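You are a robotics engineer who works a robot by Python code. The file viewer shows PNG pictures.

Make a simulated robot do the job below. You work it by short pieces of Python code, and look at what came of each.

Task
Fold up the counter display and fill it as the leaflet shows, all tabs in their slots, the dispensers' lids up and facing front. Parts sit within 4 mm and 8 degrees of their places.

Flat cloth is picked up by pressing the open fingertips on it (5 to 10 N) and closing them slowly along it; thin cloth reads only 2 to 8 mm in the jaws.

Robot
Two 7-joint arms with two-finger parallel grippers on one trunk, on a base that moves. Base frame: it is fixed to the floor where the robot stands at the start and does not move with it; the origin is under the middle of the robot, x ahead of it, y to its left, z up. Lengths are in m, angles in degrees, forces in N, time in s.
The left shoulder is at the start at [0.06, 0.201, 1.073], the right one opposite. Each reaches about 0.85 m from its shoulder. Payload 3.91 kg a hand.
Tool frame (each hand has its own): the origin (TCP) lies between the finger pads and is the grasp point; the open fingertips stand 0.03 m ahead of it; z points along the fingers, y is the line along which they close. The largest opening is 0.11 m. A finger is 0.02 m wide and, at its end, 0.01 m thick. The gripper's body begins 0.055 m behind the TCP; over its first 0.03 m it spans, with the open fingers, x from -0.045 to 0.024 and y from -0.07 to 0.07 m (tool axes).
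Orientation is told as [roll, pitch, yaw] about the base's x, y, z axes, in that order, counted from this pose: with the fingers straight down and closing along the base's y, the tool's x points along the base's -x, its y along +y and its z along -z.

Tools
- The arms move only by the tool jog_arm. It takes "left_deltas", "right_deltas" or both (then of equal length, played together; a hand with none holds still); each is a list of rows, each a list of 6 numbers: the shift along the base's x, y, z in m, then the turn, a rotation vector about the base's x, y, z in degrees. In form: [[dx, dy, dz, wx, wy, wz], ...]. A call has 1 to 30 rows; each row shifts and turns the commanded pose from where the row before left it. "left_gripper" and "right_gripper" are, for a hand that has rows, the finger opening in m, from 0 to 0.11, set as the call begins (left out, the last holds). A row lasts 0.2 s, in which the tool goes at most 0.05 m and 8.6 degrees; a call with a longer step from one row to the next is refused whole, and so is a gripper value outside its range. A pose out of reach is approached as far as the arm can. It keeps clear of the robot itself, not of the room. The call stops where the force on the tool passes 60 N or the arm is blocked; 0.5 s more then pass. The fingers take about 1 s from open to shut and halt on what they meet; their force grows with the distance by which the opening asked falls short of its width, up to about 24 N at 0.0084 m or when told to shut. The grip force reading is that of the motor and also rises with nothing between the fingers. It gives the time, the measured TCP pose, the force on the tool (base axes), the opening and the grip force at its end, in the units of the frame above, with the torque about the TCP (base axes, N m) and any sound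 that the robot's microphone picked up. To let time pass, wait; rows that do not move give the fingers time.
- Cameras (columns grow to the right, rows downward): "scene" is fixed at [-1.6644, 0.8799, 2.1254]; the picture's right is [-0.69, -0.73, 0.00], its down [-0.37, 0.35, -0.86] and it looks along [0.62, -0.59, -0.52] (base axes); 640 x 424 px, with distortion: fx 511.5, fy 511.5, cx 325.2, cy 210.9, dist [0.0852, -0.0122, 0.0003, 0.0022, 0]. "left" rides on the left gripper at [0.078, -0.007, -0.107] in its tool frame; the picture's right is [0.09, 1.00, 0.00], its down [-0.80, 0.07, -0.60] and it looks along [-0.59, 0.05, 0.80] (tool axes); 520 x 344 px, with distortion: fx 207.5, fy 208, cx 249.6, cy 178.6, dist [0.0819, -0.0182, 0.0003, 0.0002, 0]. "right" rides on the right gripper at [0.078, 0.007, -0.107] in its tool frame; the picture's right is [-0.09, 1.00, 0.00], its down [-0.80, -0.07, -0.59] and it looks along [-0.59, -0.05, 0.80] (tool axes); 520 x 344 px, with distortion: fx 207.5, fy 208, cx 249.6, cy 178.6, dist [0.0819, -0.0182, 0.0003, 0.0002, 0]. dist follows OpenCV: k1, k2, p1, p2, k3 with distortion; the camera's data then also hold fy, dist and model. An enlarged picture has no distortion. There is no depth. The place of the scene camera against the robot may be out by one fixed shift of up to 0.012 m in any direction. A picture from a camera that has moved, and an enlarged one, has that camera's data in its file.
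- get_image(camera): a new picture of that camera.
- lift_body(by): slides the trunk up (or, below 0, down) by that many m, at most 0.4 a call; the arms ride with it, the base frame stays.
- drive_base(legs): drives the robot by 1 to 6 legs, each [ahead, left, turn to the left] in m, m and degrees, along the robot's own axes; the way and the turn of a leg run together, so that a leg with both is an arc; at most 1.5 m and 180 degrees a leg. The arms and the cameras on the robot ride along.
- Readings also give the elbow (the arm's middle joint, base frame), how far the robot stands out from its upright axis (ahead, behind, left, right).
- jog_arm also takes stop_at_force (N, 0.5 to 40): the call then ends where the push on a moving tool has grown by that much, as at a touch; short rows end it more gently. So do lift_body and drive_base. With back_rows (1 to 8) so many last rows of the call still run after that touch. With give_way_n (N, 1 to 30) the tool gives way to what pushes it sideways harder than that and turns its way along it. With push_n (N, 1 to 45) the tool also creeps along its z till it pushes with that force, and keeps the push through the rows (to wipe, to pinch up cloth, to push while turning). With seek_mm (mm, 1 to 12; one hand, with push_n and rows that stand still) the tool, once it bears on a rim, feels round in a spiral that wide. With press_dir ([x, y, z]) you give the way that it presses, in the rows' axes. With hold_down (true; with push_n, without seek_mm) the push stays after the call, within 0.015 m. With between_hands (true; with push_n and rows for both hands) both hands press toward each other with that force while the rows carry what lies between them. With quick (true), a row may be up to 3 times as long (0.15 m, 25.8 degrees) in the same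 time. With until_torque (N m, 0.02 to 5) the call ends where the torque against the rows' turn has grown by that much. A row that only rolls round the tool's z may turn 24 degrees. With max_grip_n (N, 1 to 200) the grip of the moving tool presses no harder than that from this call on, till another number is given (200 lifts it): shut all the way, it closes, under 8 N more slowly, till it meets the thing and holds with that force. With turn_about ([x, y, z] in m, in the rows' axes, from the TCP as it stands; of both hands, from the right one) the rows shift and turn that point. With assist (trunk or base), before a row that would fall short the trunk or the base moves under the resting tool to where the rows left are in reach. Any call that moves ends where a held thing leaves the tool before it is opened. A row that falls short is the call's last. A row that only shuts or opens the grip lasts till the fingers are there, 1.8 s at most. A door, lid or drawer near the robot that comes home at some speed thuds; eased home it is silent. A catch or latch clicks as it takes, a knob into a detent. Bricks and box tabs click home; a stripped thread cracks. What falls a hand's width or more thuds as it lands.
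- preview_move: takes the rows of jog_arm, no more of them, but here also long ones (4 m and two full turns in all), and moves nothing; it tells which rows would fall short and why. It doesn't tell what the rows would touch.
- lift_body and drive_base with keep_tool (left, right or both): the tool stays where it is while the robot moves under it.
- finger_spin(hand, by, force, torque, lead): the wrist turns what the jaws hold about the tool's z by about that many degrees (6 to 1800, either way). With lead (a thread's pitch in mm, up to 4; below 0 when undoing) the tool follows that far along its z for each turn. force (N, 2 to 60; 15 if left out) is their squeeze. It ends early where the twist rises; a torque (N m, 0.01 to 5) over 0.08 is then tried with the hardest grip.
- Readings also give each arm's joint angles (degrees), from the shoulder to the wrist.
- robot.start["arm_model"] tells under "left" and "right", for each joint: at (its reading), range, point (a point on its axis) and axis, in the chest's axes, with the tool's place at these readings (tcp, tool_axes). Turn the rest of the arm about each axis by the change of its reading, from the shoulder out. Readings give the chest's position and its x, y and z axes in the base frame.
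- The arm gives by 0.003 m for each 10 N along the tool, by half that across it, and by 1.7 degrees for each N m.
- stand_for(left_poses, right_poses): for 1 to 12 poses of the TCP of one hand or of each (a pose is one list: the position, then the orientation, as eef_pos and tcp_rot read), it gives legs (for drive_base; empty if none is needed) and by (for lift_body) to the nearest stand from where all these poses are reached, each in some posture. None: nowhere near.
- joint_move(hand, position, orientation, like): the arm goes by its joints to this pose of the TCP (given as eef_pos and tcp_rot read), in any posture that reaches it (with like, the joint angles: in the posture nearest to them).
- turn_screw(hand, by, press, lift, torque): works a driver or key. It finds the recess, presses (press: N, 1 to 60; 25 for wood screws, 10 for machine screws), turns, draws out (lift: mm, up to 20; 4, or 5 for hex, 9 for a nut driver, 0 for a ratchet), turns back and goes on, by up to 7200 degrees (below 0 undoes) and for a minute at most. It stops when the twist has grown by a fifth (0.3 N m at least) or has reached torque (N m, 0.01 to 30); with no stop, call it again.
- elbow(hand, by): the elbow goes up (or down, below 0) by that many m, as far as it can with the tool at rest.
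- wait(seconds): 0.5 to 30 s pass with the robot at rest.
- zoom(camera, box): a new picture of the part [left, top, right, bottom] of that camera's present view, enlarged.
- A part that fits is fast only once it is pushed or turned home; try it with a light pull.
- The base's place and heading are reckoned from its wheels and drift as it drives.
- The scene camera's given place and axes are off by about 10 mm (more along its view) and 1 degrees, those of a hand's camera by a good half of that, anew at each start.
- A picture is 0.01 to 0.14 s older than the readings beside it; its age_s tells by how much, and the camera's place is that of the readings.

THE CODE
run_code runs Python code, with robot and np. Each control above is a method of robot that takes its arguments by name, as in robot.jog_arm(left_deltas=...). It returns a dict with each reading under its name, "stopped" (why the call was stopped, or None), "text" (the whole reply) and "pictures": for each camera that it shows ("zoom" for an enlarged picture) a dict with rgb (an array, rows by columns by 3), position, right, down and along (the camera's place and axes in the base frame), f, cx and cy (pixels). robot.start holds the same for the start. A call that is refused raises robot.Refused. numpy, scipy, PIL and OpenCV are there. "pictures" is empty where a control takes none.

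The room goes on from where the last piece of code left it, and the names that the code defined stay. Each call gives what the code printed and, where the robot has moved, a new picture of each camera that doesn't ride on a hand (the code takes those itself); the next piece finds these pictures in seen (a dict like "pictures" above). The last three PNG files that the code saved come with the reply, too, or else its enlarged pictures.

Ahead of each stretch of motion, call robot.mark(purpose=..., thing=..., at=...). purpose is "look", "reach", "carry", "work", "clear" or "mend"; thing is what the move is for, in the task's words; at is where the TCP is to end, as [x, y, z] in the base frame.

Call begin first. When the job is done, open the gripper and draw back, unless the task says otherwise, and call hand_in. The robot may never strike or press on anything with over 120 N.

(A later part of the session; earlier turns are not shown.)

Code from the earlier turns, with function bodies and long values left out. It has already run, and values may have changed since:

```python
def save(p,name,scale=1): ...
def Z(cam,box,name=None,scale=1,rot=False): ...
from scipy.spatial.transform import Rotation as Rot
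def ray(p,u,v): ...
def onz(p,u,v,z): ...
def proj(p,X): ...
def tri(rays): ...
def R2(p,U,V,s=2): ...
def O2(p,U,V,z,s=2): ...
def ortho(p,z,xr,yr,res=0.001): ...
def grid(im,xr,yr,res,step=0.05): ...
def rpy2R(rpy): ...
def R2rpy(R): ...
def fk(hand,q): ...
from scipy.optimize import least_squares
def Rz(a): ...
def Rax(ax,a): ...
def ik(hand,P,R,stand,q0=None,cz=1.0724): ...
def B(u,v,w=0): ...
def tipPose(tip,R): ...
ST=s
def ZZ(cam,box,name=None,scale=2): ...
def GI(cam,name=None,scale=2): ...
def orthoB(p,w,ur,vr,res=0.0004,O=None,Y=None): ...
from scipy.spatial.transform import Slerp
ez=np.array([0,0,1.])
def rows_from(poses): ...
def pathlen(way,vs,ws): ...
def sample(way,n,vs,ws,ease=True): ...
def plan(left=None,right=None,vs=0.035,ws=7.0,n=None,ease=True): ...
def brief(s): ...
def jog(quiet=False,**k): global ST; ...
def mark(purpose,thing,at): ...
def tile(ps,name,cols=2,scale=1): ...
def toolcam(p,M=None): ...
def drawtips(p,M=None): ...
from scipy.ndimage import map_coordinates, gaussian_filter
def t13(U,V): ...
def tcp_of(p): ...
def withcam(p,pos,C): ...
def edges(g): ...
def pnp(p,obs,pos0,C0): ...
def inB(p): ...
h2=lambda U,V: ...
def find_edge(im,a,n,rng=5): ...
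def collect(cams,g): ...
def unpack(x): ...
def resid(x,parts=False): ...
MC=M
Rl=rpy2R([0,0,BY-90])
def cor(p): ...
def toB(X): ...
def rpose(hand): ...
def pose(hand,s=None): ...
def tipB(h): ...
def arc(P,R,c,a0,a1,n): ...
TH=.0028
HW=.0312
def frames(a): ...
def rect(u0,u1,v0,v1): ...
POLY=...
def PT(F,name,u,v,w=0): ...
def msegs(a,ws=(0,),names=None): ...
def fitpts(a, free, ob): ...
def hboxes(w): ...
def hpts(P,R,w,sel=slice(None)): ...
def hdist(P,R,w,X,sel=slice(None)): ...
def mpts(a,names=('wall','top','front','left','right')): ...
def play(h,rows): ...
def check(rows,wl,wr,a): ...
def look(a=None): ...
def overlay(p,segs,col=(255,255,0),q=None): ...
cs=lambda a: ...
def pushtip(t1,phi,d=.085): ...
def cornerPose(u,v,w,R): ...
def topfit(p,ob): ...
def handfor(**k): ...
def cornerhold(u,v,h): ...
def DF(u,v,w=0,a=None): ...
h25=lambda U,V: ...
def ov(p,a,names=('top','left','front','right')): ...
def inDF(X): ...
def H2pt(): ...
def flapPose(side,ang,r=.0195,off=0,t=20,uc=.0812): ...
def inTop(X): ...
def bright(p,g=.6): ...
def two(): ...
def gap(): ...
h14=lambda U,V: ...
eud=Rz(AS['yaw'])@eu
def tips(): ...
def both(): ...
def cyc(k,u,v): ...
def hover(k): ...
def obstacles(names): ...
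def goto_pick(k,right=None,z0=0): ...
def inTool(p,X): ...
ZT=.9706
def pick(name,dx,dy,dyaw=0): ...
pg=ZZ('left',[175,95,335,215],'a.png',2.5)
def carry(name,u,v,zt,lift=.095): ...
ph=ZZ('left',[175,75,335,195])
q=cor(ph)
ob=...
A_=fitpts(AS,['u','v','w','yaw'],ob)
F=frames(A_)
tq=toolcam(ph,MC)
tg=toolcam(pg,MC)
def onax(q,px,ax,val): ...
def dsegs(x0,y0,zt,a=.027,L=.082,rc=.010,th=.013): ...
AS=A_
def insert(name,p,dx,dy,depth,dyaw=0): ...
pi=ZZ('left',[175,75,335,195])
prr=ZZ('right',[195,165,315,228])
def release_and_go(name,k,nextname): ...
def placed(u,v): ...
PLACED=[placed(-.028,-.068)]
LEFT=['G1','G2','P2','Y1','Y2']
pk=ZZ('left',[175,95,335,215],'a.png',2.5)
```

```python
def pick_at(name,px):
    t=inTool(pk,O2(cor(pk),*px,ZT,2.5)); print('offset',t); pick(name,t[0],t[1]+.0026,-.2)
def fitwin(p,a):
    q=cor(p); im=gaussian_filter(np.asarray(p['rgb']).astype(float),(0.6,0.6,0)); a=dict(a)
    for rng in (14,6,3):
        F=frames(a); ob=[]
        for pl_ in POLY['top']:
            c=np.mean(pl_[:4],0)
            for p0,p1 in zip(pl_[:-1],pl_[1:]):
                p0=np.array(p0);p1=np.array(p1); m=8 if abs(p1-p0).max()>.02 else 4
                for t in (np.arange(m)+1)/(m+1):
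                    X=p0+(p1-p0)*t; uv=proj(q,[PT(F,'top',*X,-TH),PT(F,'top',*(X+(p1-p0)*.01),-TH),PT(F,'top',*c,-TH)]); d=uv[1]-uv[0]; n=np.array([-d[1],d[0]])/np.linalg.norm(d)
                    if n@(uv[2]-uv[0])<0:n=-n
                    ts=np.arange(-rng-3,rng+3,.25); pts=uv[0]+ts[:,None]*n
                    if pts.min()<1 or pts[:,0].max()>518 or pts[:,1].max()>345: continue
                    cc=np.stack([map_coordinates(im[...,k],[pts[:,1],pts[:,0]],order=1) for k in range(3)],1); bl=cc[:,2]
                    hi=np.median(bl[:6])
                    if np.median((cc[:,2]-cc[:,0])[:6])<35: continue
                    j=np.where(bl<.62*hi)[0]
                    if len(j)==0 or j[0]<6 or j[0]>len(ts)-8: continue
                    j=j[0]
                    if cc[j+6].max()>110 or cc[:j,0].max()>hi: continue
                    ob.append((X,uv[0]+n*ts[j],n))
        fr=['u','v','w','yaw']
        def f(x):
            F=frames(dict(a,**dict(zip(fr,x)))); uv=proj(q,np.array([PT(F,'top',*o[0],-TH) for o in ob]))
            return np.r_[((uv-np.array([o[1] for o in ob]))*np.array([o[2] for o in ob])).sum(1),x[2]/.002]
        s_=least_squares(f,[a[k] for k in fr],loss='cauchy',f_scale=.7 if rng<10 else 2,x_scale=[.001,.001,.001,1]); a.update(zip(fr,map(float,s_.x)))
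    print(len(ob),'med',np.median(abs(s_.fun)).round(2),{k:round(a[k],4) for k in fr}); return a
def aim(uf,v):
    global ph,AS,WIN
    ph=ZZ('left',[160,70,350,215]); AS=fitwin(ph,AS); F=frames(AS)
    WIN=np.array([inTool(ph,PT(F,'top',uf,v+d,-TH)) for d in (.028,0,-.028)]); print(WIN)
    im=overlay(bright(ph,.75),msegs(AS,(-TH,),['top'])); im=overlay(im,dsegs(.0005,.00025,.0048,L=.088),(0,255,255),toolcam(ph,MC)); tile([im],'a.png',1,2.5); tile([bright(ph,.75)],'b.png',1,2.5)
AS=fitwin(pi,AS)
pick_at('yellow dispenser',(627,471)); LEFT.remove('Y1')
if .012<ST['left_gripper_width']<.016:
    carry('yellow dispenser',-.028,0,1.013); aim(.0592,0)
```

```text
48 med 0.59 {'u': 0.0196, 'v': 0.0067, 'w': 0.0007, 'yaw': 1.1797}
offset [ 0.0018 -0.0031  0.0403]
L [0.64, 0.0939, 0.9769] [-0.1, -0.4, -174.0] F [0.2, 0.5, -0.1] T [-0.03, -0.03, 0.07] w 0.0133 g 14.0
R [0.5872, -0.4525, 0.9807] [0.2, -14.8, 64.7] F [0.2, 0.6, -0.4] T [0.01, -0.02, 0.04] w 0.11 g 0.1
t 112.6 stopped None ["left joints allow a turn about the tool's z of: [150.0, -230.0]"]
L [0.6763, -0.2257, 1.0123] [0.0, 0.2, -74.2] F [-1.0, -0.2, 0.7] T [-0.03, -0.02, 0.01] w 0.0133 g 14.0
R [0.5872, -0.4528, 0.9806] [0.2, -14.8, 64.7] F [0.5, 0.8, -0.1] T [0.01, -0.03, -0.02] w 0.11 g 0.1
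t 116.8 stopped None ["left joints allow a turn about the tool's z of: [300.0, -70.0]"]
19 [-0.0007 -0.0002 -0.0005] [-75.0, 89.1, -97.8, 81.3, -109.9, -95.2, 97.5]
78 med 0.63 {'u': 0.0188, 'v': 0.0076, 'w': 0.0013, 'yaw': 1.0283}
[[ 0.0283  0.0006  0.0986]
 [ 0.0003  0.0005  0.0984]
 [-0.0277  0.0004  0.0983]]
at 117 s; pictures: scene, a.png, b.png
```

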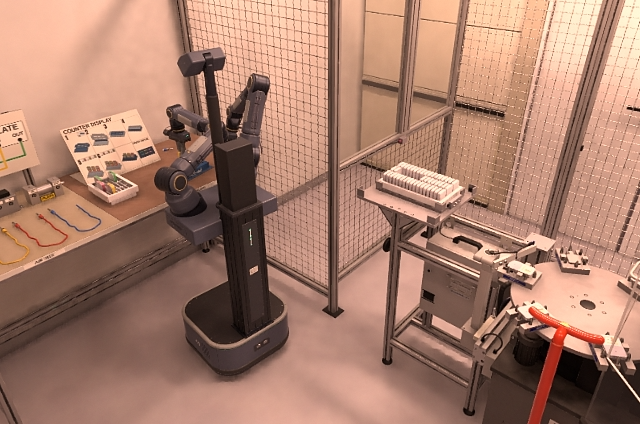

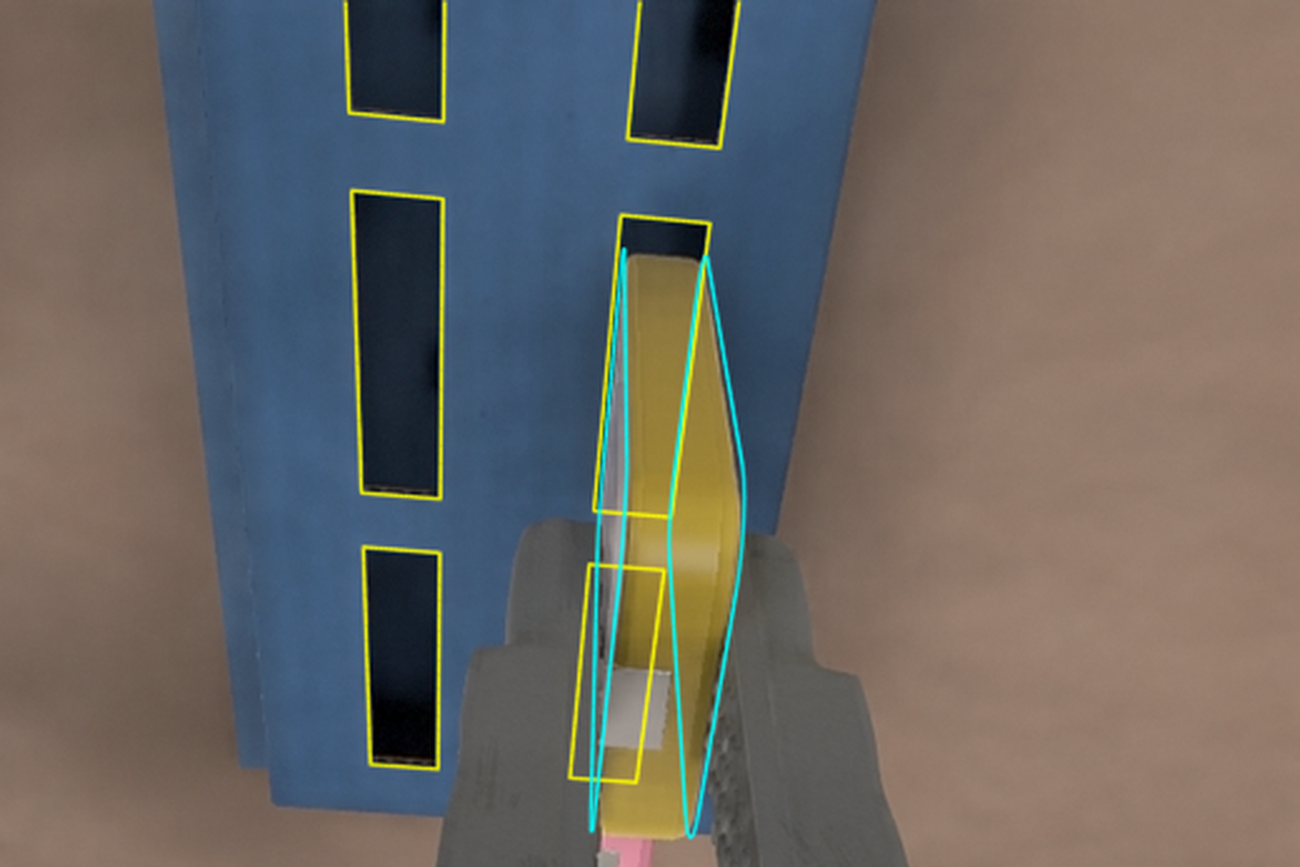

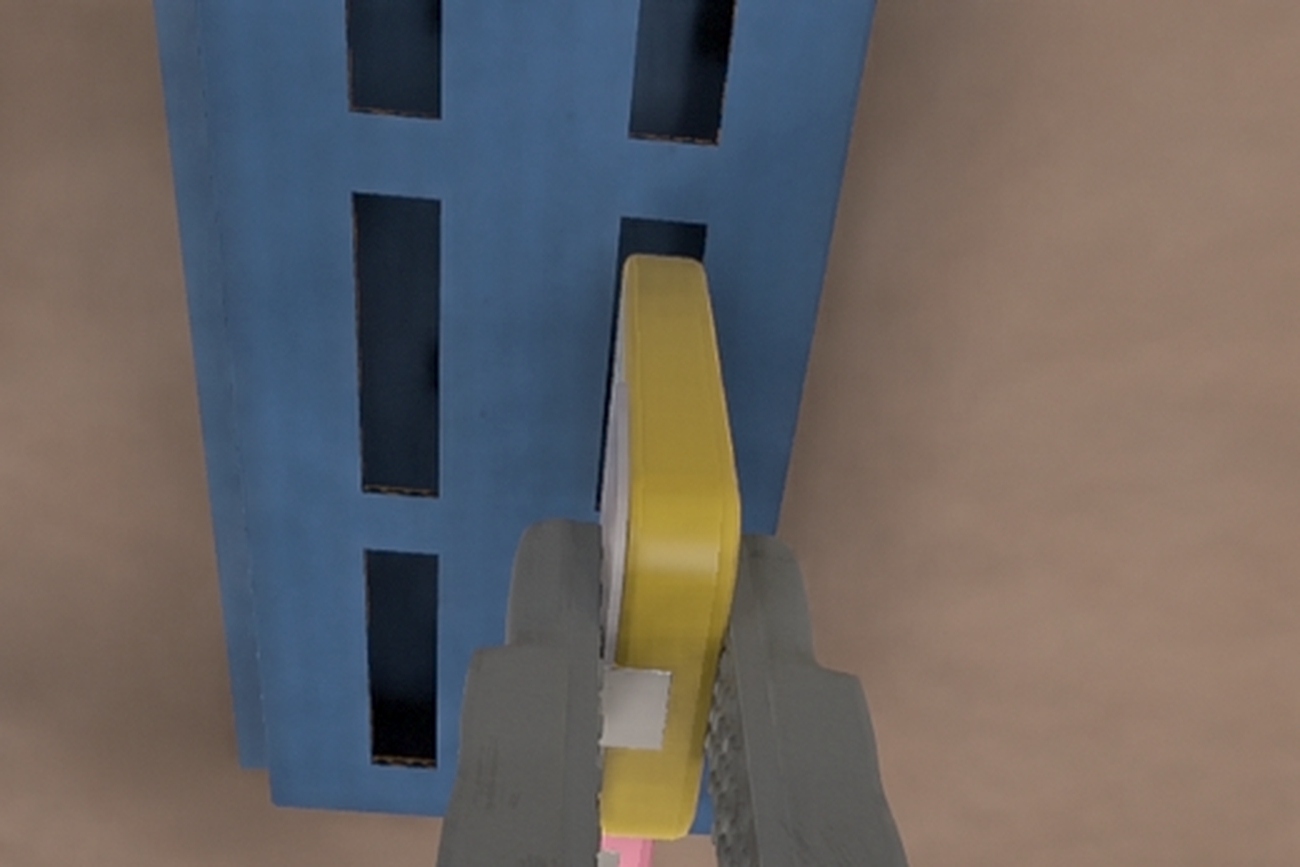

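```python
insert('yellow dispenser',ph,.0004,.0003,.0365)
if pose('left')[0][2]<.979:
    PLACED.append(placed(-.028,0))
    release_and_go('yellow dispenser','G1','green dispenser')
    pk=ZZ('left',[175,95,335,215],'a.png',2.5); Z('scene',[158,135,218,180],'c.png',1.5)
else: aim(.0592,0)
```

```text
L [0.6783, -0.2249, 1.009] [0.0, 0.3, -74.3] F [-0.1, 0.2, -0.3] T [0.0, -0.03, 0.04] w 0.0133 g 13.7
R [0.5873, -0.4529, 0.9805] [0.2, -14.8, 64.7] F [-0.1, 0.2, 0.6] T [-0.02, -0.03, 0.0] w 0.11 g 0.1
t 118.1 stopped stopped in row 4 (left hand): the force on the tool changed by as much as was asked; the commanded pose now lies on the row's line, as far along as the tool got ["left joints allow a turn about the tool's z of: [300.0, -70.0]", "stopped in row 4 (left hand): the force on the tool changed by as much as was asked; the commanded pose now lies on the row's line, as far along as the tool got"]
went down 0.0033659411988962162
78 med 0.53 {'u': 0.019, 'v': 0.0069, 'w': 0.0013, 'yaw': 1.0937}
[[ 0.0273 -0.0004  0.0951]
 [-0.0007 -0.0004  0.095 ]
 [-0.0287 -0.0005  0.0948]]
at 118 s; pictures: scene, a.png, b.png
```

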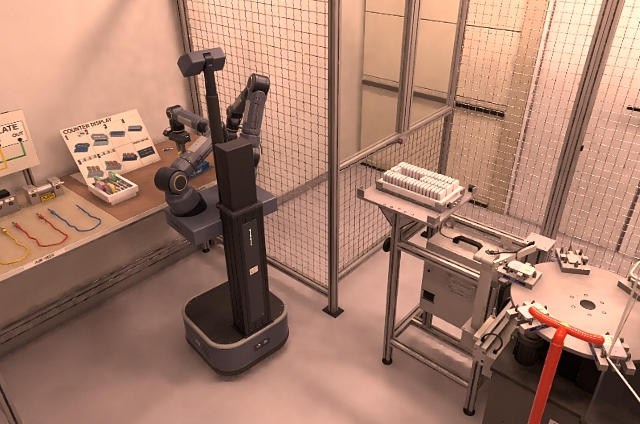

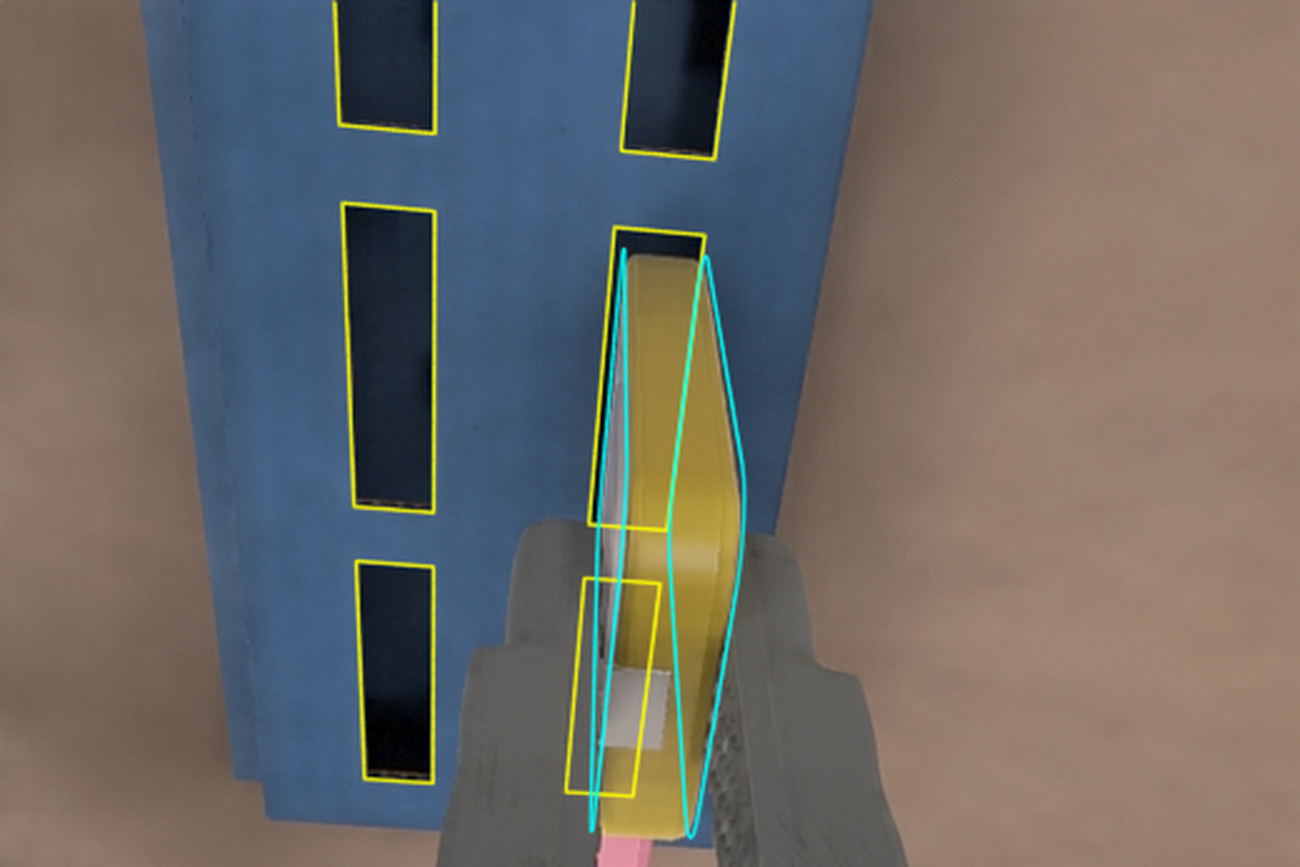

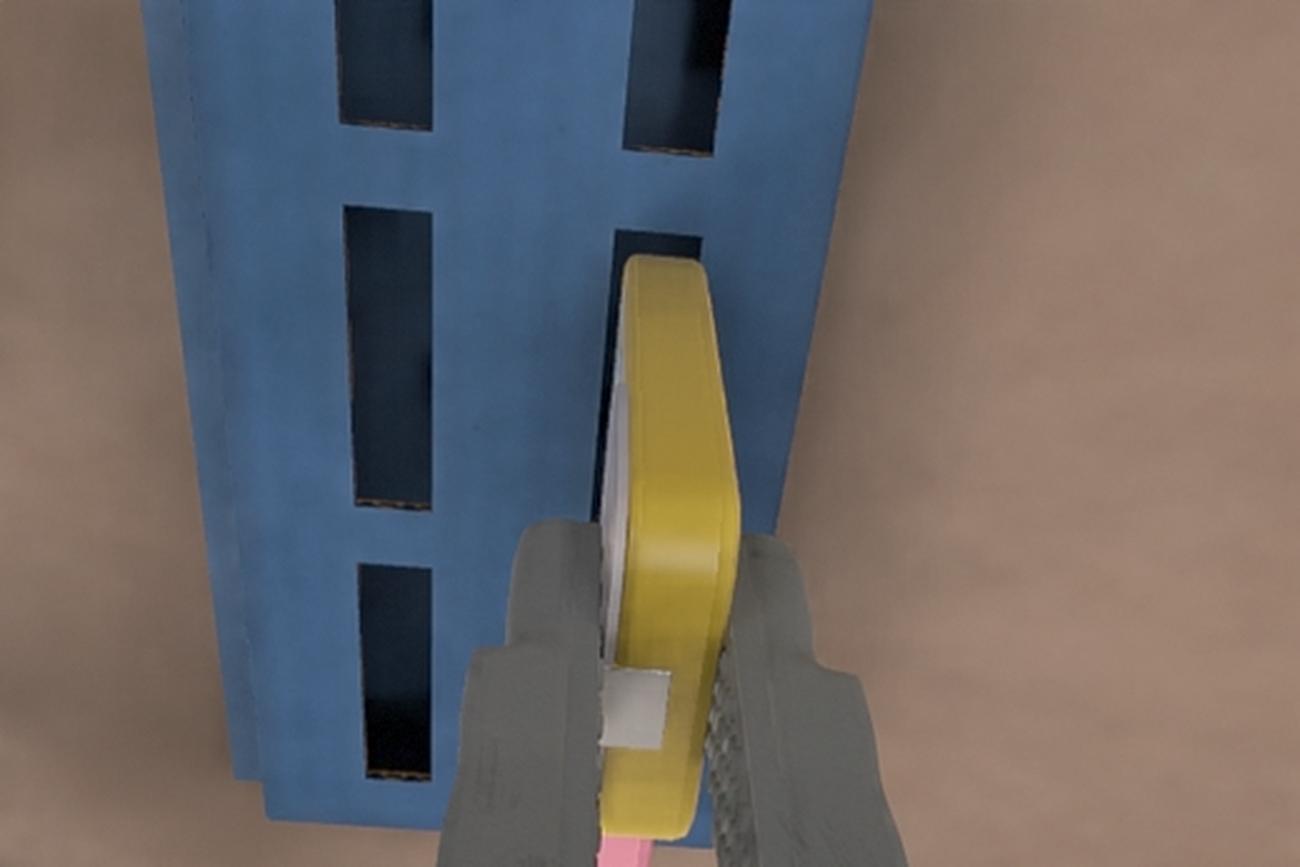

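```python
def insert(name,p,dx,dy,depth,dyaw=0,pre=.004,purpose='carry'):
    P,R=pose('left'); lat=R@[dx,dy,0]; zt=R[:,2]
    mark(purpose,name,P+lat+depth*zt)
    rows=[[*(lat*.8+pre*.25*zt),0,0,dyaw],[*(lat*.2+pre*.75*zt),0,0,0]]
    n=int(np.ceil((depth-pre-.002)/.005)); rows+=[[*((depth-pre-.002)/n*zt),0,0,0]]*n+[[*(.002*zt),0,0,0]]*3
    jog(left_deltas=rows,stop_at_force=4)
    print('went down',P[2]-pose('left')[0][2])
insert('yellow dispenser',ph,-.0006,-.0009,.033,pre=.0003,purpose='mend')
if pose('left')[0][2]<.979:
    PLACED.append(placed(-.028,0))
    pi=ZZ('left',[160,70,350,215]); AS=fitwin(pi,AS); tile([bright(pi,.75)],'b.png',1,2)
    release_and_go('yellow dispenser','G1','green dispenser')
    pk=ZZ('left',[175,95,335,215],'a.png',2.5); Z('scene',[158,135,218,180],'c.png',1.5)
else: aim(.0592,0)
```

```text
L [0.6766, -0.225, 0.9762] [0.0, 0.3, -74.3] F [0.0, 0.9, -0.6] T [0.01, 0.01, 0.0] w 0.0133 g 13.7
R [0.5872, -0.4529, 0.9806] [0.2, -14.8, 64.7] F [-0.7, -0.4, -0.9] T [-0.02, 0.0, 0.02] w 0.11 g 0.0
t 121.0 stopped stopped in row 12 (left hand): the force on the tool changed by as much as was asked; the commanded pose now lies on the row's line, as far along as the tool got ["left joints allow a turn about the tool's z of: [300.0, -70.0]", "stopped in row 12 (left hand): the force on the tool changed by as much as was asked; the commanded pose now lies on the row's line, as far along as the tool got"]
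went down 0.03236551458406889
69 med 0.51 {'u': 0.0199, 'v': 0.0044, 'w': 0.0007, 'yaw': 0.9493}
[7, 14, 21, 36, 60, 86, 107, 127, 134, 109, 84, 60, 37, 19, 14, 14]
L [0.7545, 0.125, 1.0125] [0.0, -0.3, -173.3] F [0.2, -0.6, -0.5] T [0.04, -0.03, -0.01] w 0.0297 g 0.2
R [0.587, -0.4524, 0.9807] [0.2, -14.8, 64.7] F [-0.8, -0.1, 0.3] T [-0.01, -0.02, 0.01] w 0.11 g 0.0
t 125.6 stopped None ["left joints allow a turn about the tool's z of: [150.0, -220.0]"]
[0.001  0.0011 0.0001] [-35.9, 62.1, -86.6, 79.5, -132.9, -78.5, -34.7]
at 126 s; pictures: scene, b.png, a.png, c.png
```

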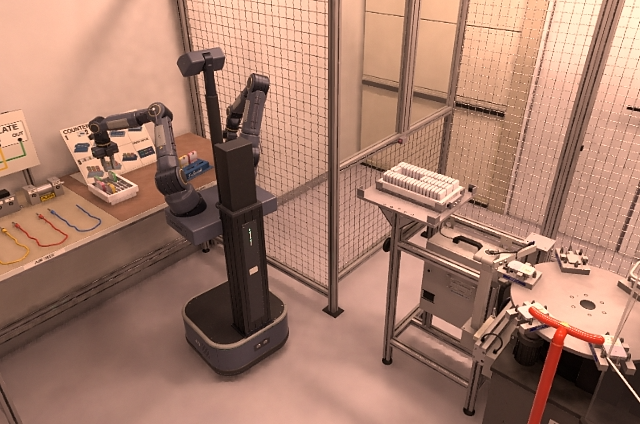

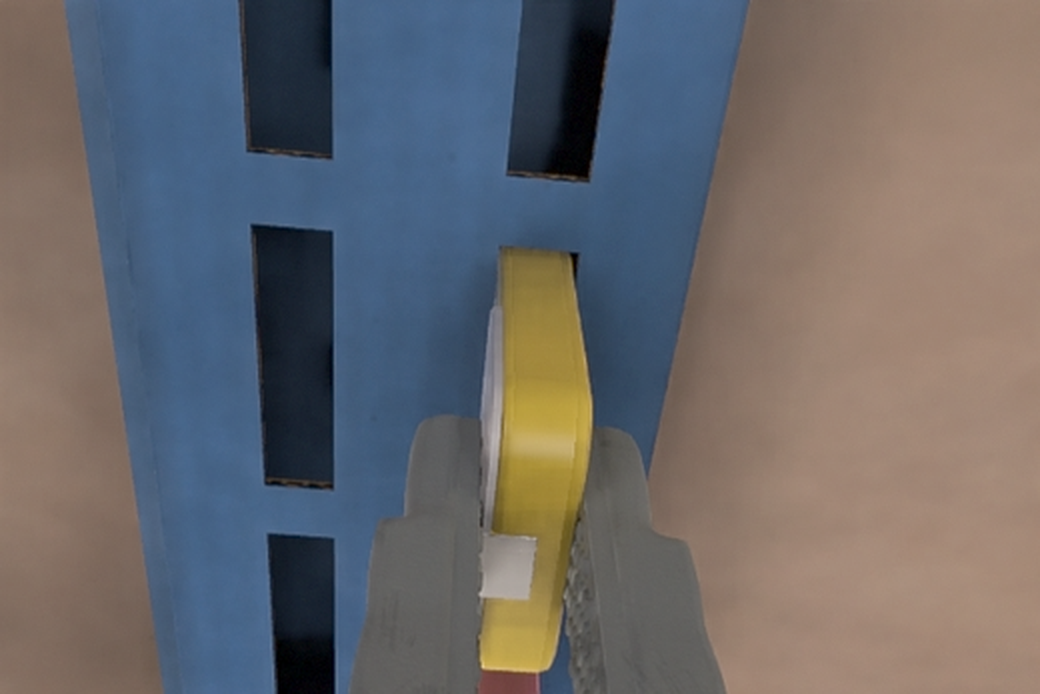

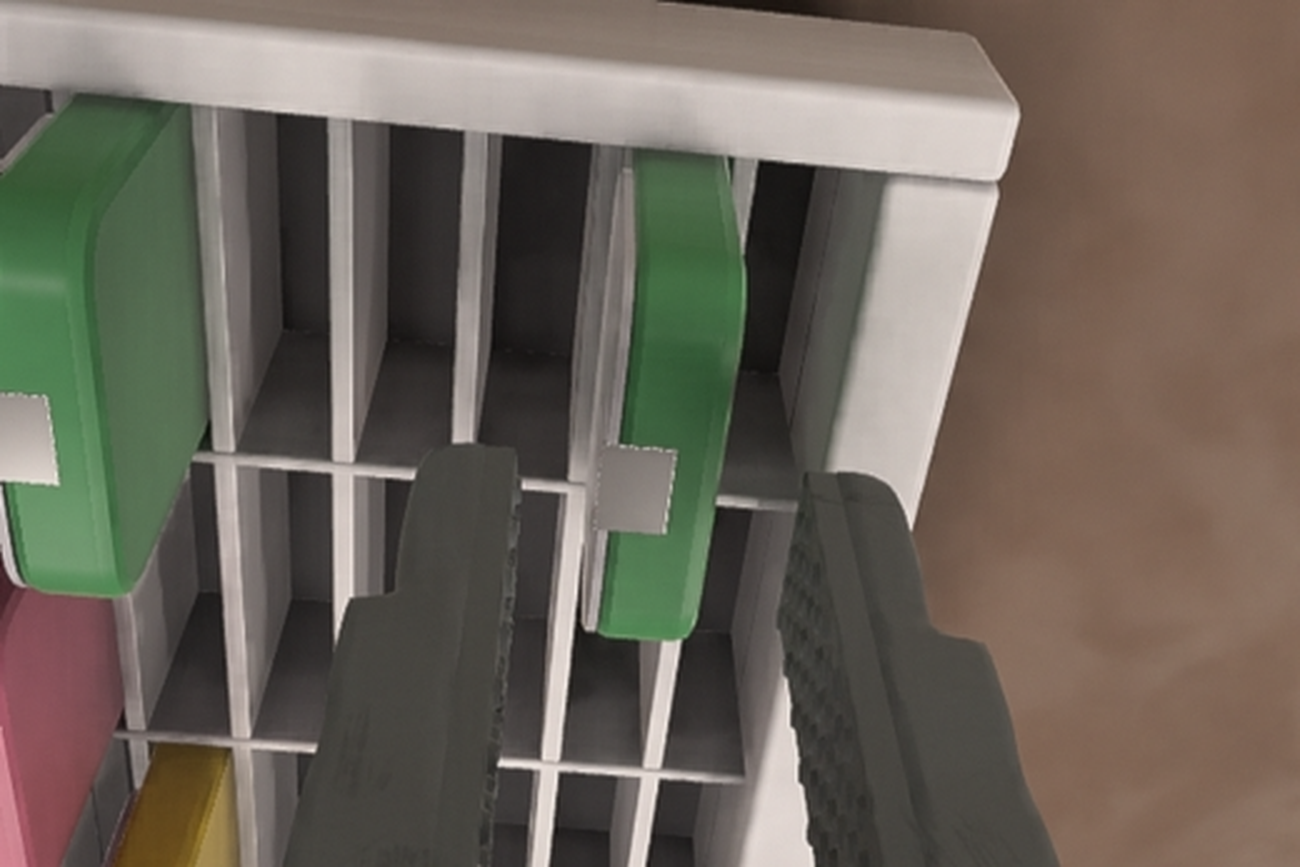

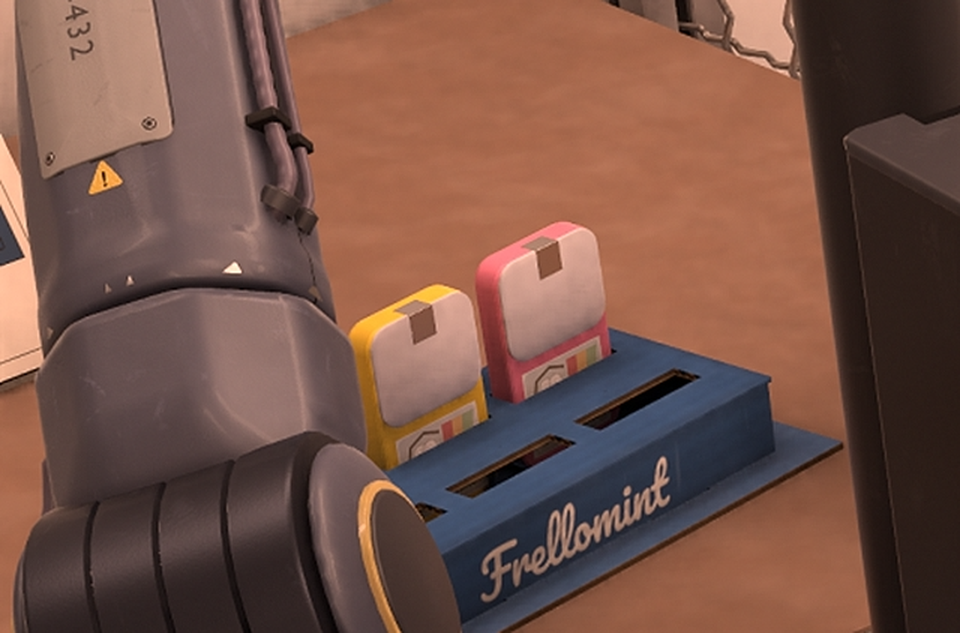

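```python
AS.update(u=.0192,v=.0058)
pick_at('green dispenser',(634,490)); LEFT.remove('G1')
if .012<ST['left_gripper_width']<.016:
    carry('green dispenser',-.028,.068,1.0125); aim(.0592,.068)
```

```text
offset [-0.0019 -0.0019  0.0422]
L [0.752, 0.1263, 0.976] [-0.1, 0.0, -173.7] F [0.2, -0.2, -0.1] T [0.01, 0.0, 0.01] w 0.0136 g 14.6
R [0.5871, -0.4524, 0.9807] [0.2, -14.8, 64.7] F [0.6, 0.1, 0.2] T [0.0, -0.04, -0.01] w 0.11 g 0.1
t 128.2 stopped None ["left joints allow a turn about the tool's z of: [150.0, -220.0]"]
L [0.6584, -0.1641, 1.0115] [-0.3, 0.3, -74.6] F [-0.3, -0.5, 0.2] T [-0.03, 0.0, -0.01] w 0.0136 g 14.4
R [0.5871, -0.4528, 0.9806] [0.2, -14.8, 64.7] F [-0.4, -0.1, 0.2] T [-0.03, -0.01, 0.01] w 0.11 g 0.0
t 132.3 stopped None ["left joints allow a turn about the tool's z of: [290.0, -90.0]"]
18 [-0.0001 -0.0038  0.0002] [-75.4, 88.9, -101.8, 92.8, -110.9, -95.3, 85.3]
56 med 0.47 {'u': 0.0198, 'v': 0.0046, 'w': 0.0012, 'yaw': 1.1166}
[[ 0.0298  0.0024  0.0992]
 [ 0.0018  0.0026  0.0991]
 [-0.0262  0.0027  0.099 ]]
at 132 s; pictures: scene, a.png, b.png
```

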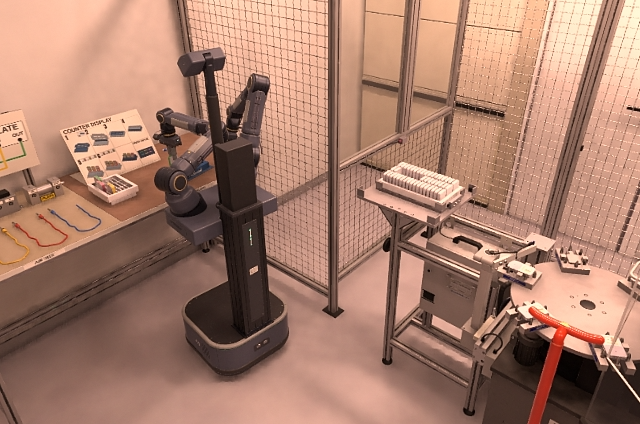

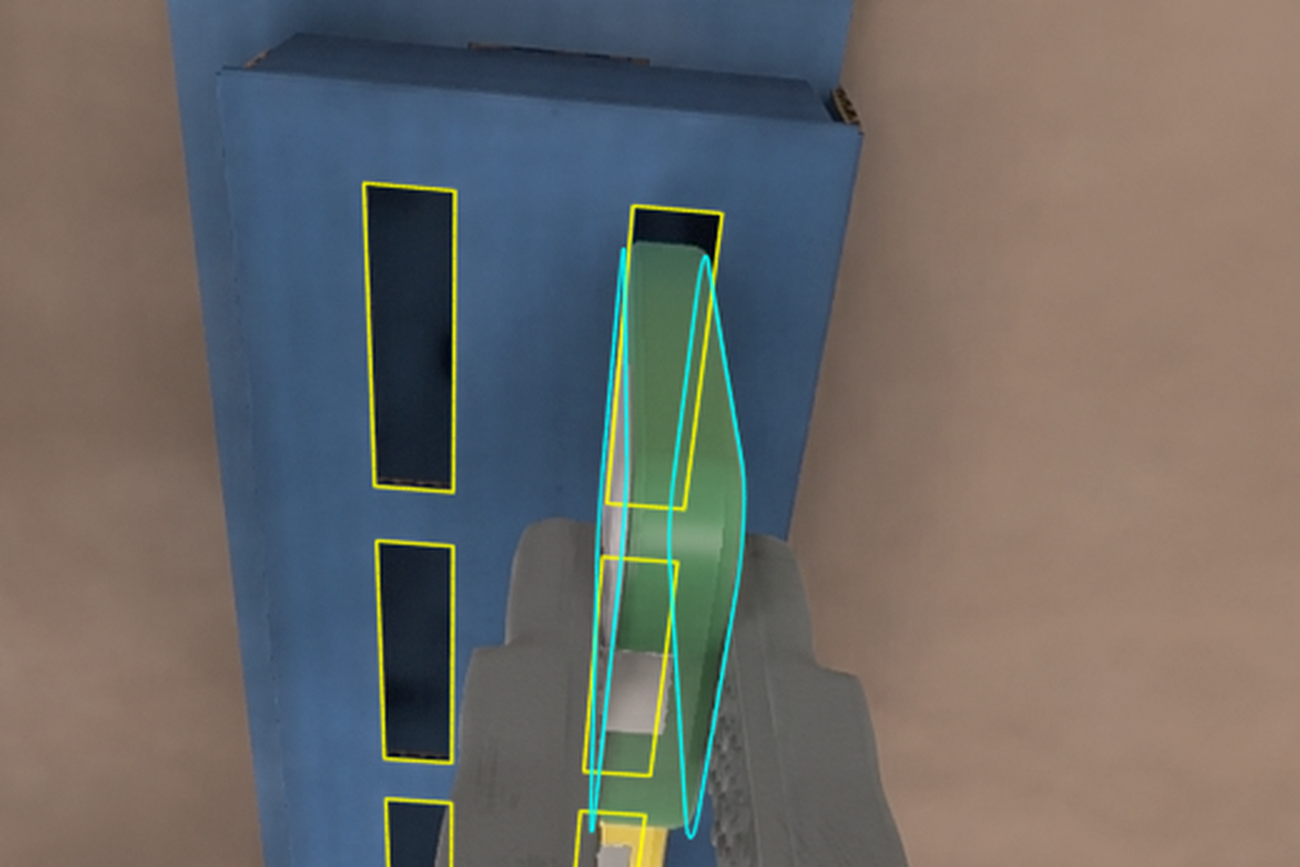

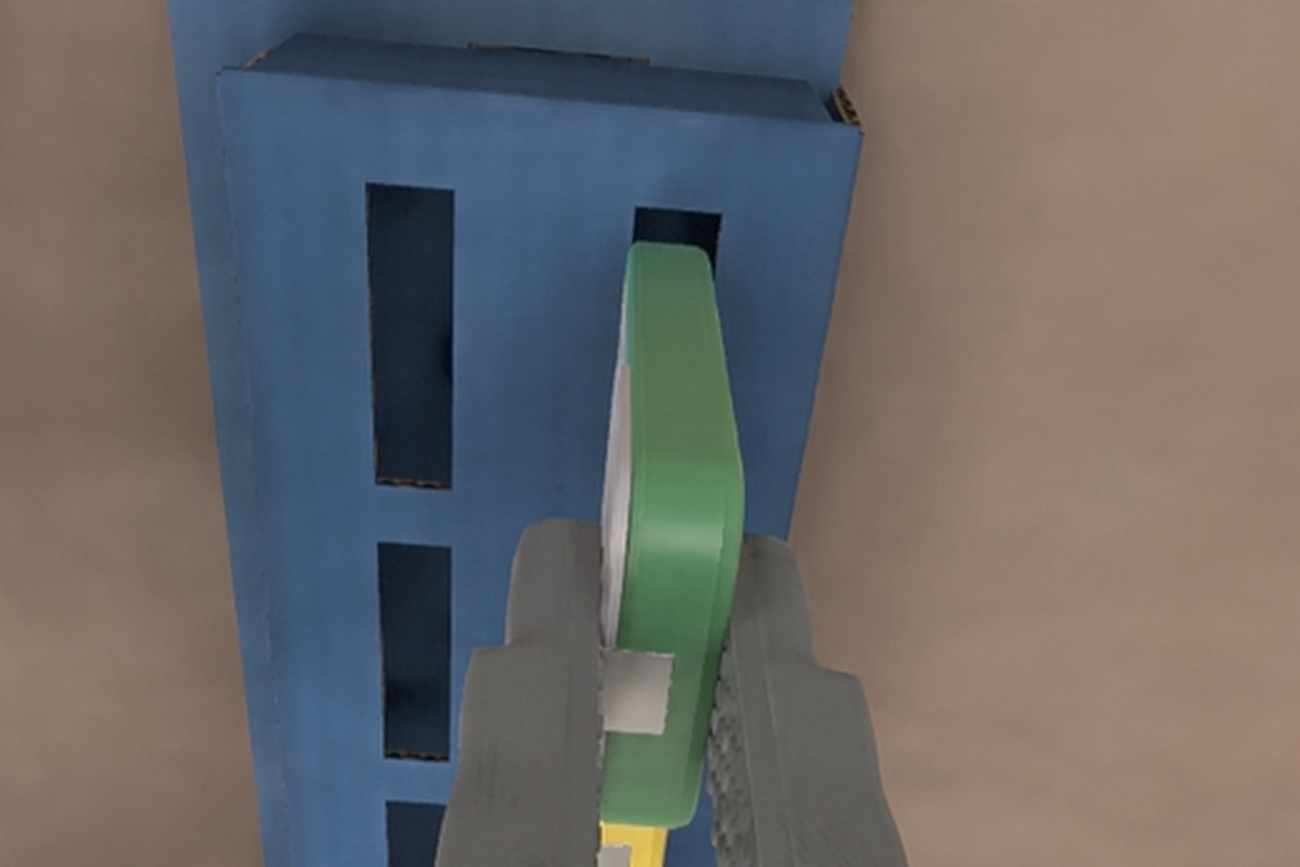

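```python
def put(name,uf,v,x0,y0):
    global AS,pi
    P,R=pose('left'); zt=R[:,2]; lat=R@[WIN[1,0]-x0-.0004,WIN[1,1]-y0-.0003,0]; pre=WIN[1,2]-.0958
    dyaw=float(np.degrees((WIN[2,1]-WIN[0,1])/.056))
    mark('carry',name,P+lat+(WIN[1,2]-.0625)*zt)
    jog(left_deltas=[[*(lat*.7+pre*.5*zt),0,0,dyaw],[*(lat*.3+pre*.5*zt),0,0,0]],quiet=True)
    aim(uf,v)
    insert(name,ph,(WIN[1,0]-x0)*.8,(WIN[1,1]-y0)*.8,WIN[1,2]-.0625,pre=.0015)
    ok=pose('left')[0][2]<.979
    if ok:
        PLACED.append(placed(HW-uf,v)); pi=ZZ('left',[160,70,350,215]); AS=fitwin(pi,AS); tile([bright(pi,.75)],'b.png',1,2)
    else: aim(uf,v)
    return ok
def nextpick(name,k,nn):
    global pk
    release_and_go(name,k,nn); pk=ZZ('left',[175,95,335,215],'a.png',2.5); Z('scene',[158,135,218,180],'c.png',1.5)
if put('green dispenser',.0592,.068,.002,.0008): nextpick('green dispenser','P2','pink dispenser')
```

```text
62 med 0.46 {'u': 0.0207, 'v': 0.0045, 'w': 0.0007, 'yaw': 1.021}
[[ 0.0303  0.0009  0.0958]
 [ 0.0023  0.0008  0.0959]
 [-0.0257  0.0007  0.096 ]]
L [0.6591, -0.1635, 0.9768] [0.0, -0.3, -74.0] F [-0.8, 0.8, -1.3] T [0.05, 0.01, 0.04] w 0.0136 g 14.2
R [0.5871, -0.4528, 0.9806] [0.2, -14.8, 64.7] F [-0.7, 0.7, 0.1] T [0.0, -0.02, -0.03] w 0.11 g 0.1
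t 135.6 stopped stopped in row 11 (left hand): the force on the tool changed by as much as was asked; the commanded pose now lies on the row's line, as far along as the tool got ["left joints allow a turn about the tool's z of: [290.0, -90.0]", "stopped in row 11 (left hand): the force on the tool changed by as much as was asked; the commanded pose now lies on the row's line, as far along as the tool got"]
went down 0.03264526335889506
49 med 0.45 {'u': 0.02, 'v': 0.0048, 'w': 0.0002, 'yaw': 0.9606}
[6, 15, 22, 40, 63, 85, 106, 127, 124, 99, 74, 51, 31, 20, 14, 14]
L [0.6844, 0.2081, 1.0113] [0.0, 0.2, -173.8] F [0.1, 0.4, -1.1] T [0.01, -0.01, 0.0] w 0.0301 g 0.0
R [0.5871, -0.4522, 0.9808] [0.2, -14.6, 64.6] F [0.3, -0.6, 0.6] T [-0.03, 0.0, 0.0] w 0.11 g 0.2
t 140.2 stopped None ["left joints allow a turn about the tool's z of: [140.0, -240.0]"]
[ 0.0002  0.0006 -0.0014] [-32.6, 54.9, -90.7, 90.3, -135.7, -73.2, -50.0]
at 140 s; pictures: scene, b.png, a.png, c.png
```

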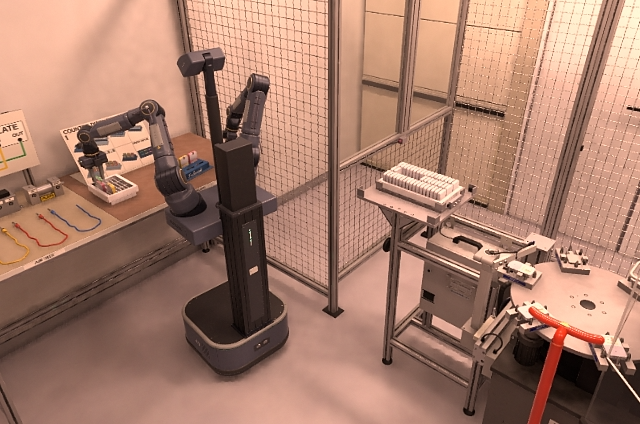

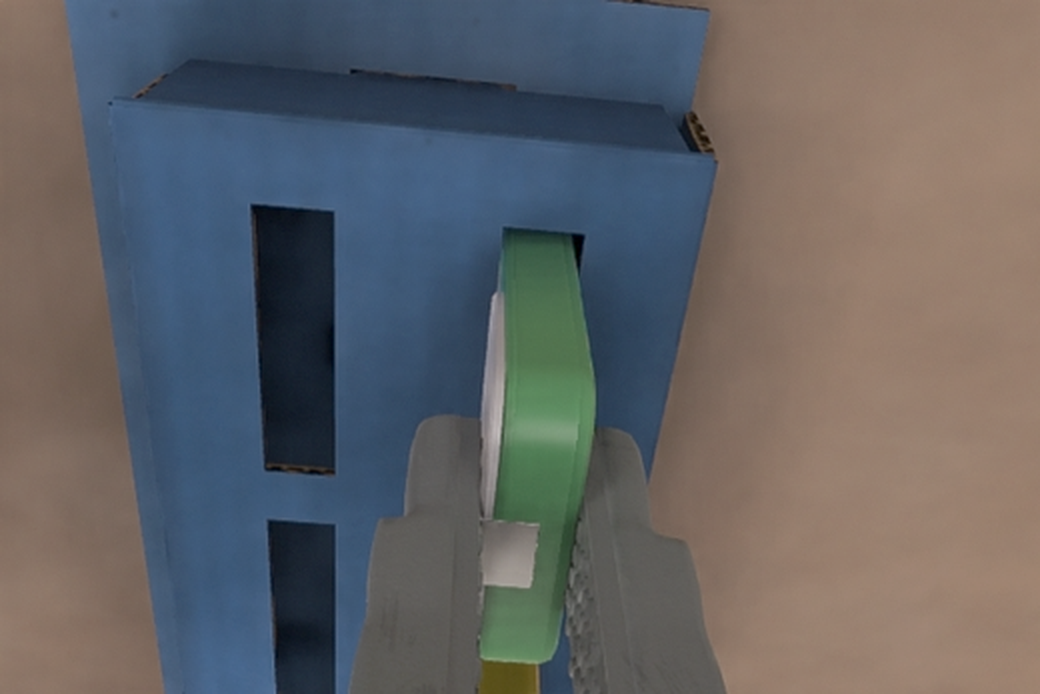

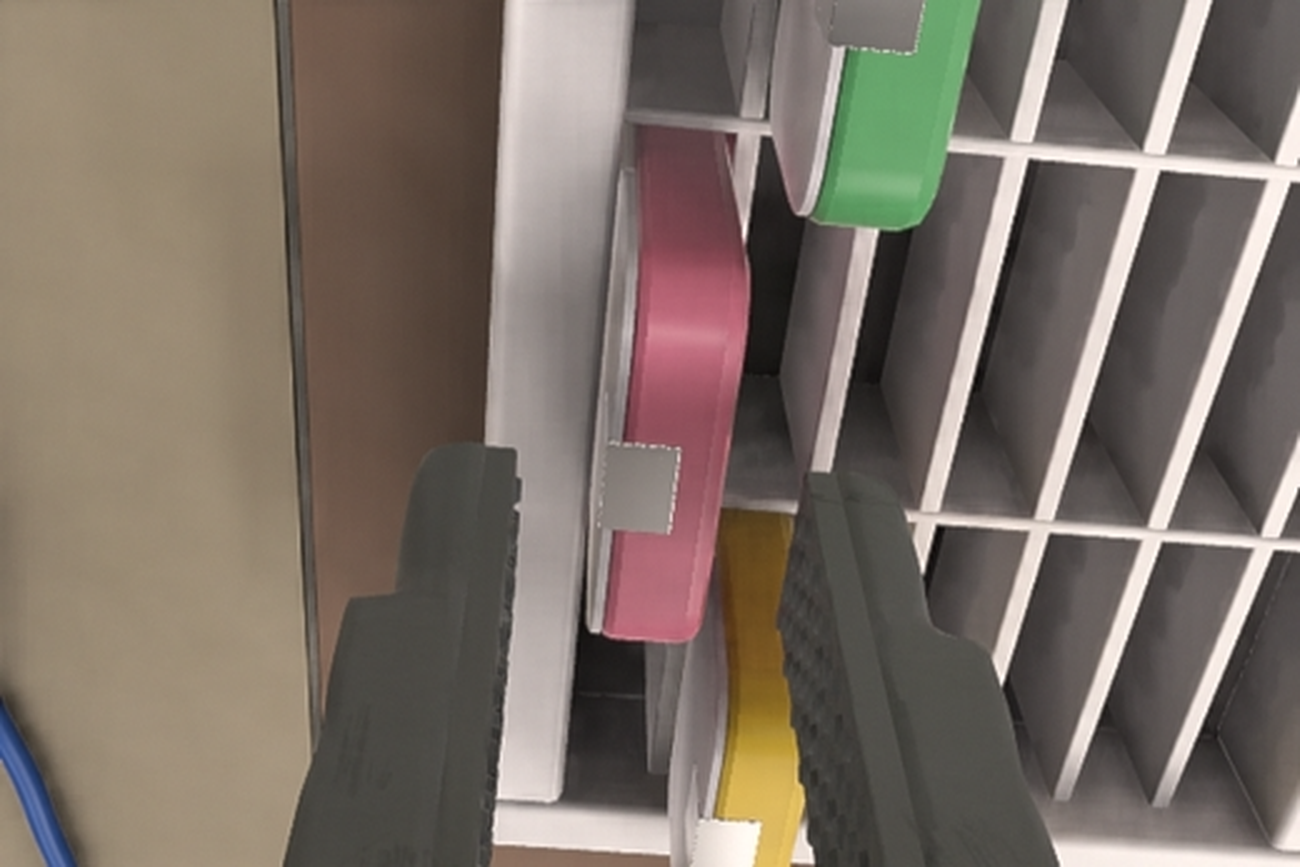

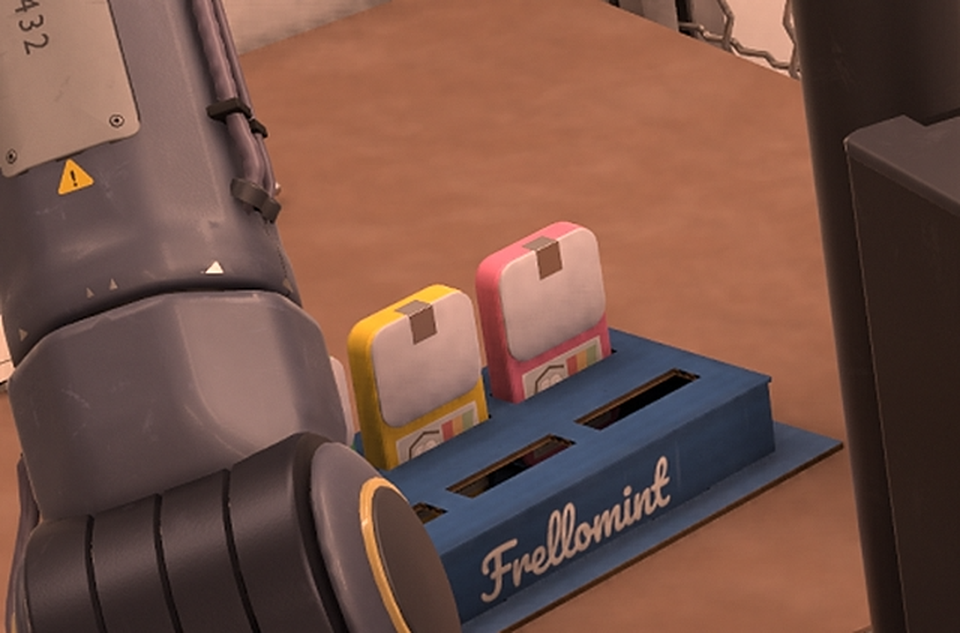

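```python
def ddist(P,R,X):
    L=(X-P)@R; b=np.array([[-.028,.028],[-.008,.007],[.004,.094]]); return np.linalg.norm(np.maximum(np.maximum(b[:,0]-L,L-b[:,1]),0),axis=1).min()
def carry(name,u,v,zt,lift=.098):
    P,R=pose('left'); T=DF(u+.0003,v+.001,0); T[2]=zt; Rt=Rz(AS['yaw'])@Rl; sl=Slerp([0,1],Rot.from_matrix([R,Rt]))
    a=P+lift*.55*ez; b=P+lift*ez
    m=P+.22*(T-P); m[2]=b[2]+.008
    m2=P+.84*(T-P)-.012*eud; m2[2]=b[2]+.004
    m3=T.copy(); m3[2]=zt+.035
    rows=plan(left=[(a,R),(b,R),(m,sl(.2).as_matrix()),(m2,sl(.88).as_matrix()),(m3,Rt),(T,Rt)],vs=.035,ws=7.5)
    X=np.vstack(([obstacles(LEFT)] if LEFT else [])+PLACED); c=[int(1e3*ddist(P_,R_,X)) for P_,R_ in play('left',rows)]; print(c)
    t=robot.preview_move(**rows)['text']
    if not t.startswith('every') or min(c[4:])<8: print(t); return
    mark('carry',name,T-.037*ez); jog(**rows); print(len(rows['left_deltas']),pose('left')[0]-T,ST['left_joint angles'],ST['left_elbow'])
pick_at('pink dispenser',(639,488)); LEFT.remove('P2')
if .012<ST['left_gripper_width']<.016:
    carry('pink dispenser',-.072,-.068,1.0125); aim(.1032,-.068)
```

```text
offset [-0.0006 -0.0014  0.0406]
L [0.6839, 0.2086, 0.9764] [0.1, -0.3, -173.7] F [-0.5, 0.0, 1.3] T [0.01, 0.0, -0.01] w 0.0136 g 14.1
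R [0.5871, -0.4521, 0.9808] [0.2, -14.6, 64.6] F [-0.6, -0.3, -0.8] T [-0.01, 0.01, -0.03] w 0.11 g 0.0
t 142.9 stopped None ["left joints allow a turn about the tool's z of: [140.0, -240.0]"]
[5, 5, 5, 12, 17, 49, 85, 113, 125, 89, 53, 23, 15, 15, 14, 15, 20, 26, 27, 27]
L [0.6534, -0.3034, 1.0136] [0.0, 0.4, -74.6] F [-0.1, 0.0, 0.8] T [0.02, 0.01, 0.04] w 0.0136 g 13.9
R [0.587, -0.4528, 0.9806] [0.1, -14.8, 64.7] F [-0.4, -0.6, 0.3] T [-0.03, 0.0, 0.0] w 0.11 g 0.0
t 147.3 stopped None ["left joints allow a turn about the tool's z of: [310.0, -60.0]"]
20 [ 0.0004 -0.0002  0.0009] [-79.4, 89.2, -93.1, 73.2, -110.2, -95.1, 110.5] [0.3439, -0.2717, 1.1926]
22 med 0.55 {'u': 0.0211, 'v': 0.0061, 'w': 0.0, 'yaw': 1.1718}
[[ 0.0274 -0.0003  0.1005]
 [-0.0006 -0.0001  0.1003]
 [-0.0286  0.0001  0.1001]]
at 147 s; pictures: scene, a.png, b.png
```

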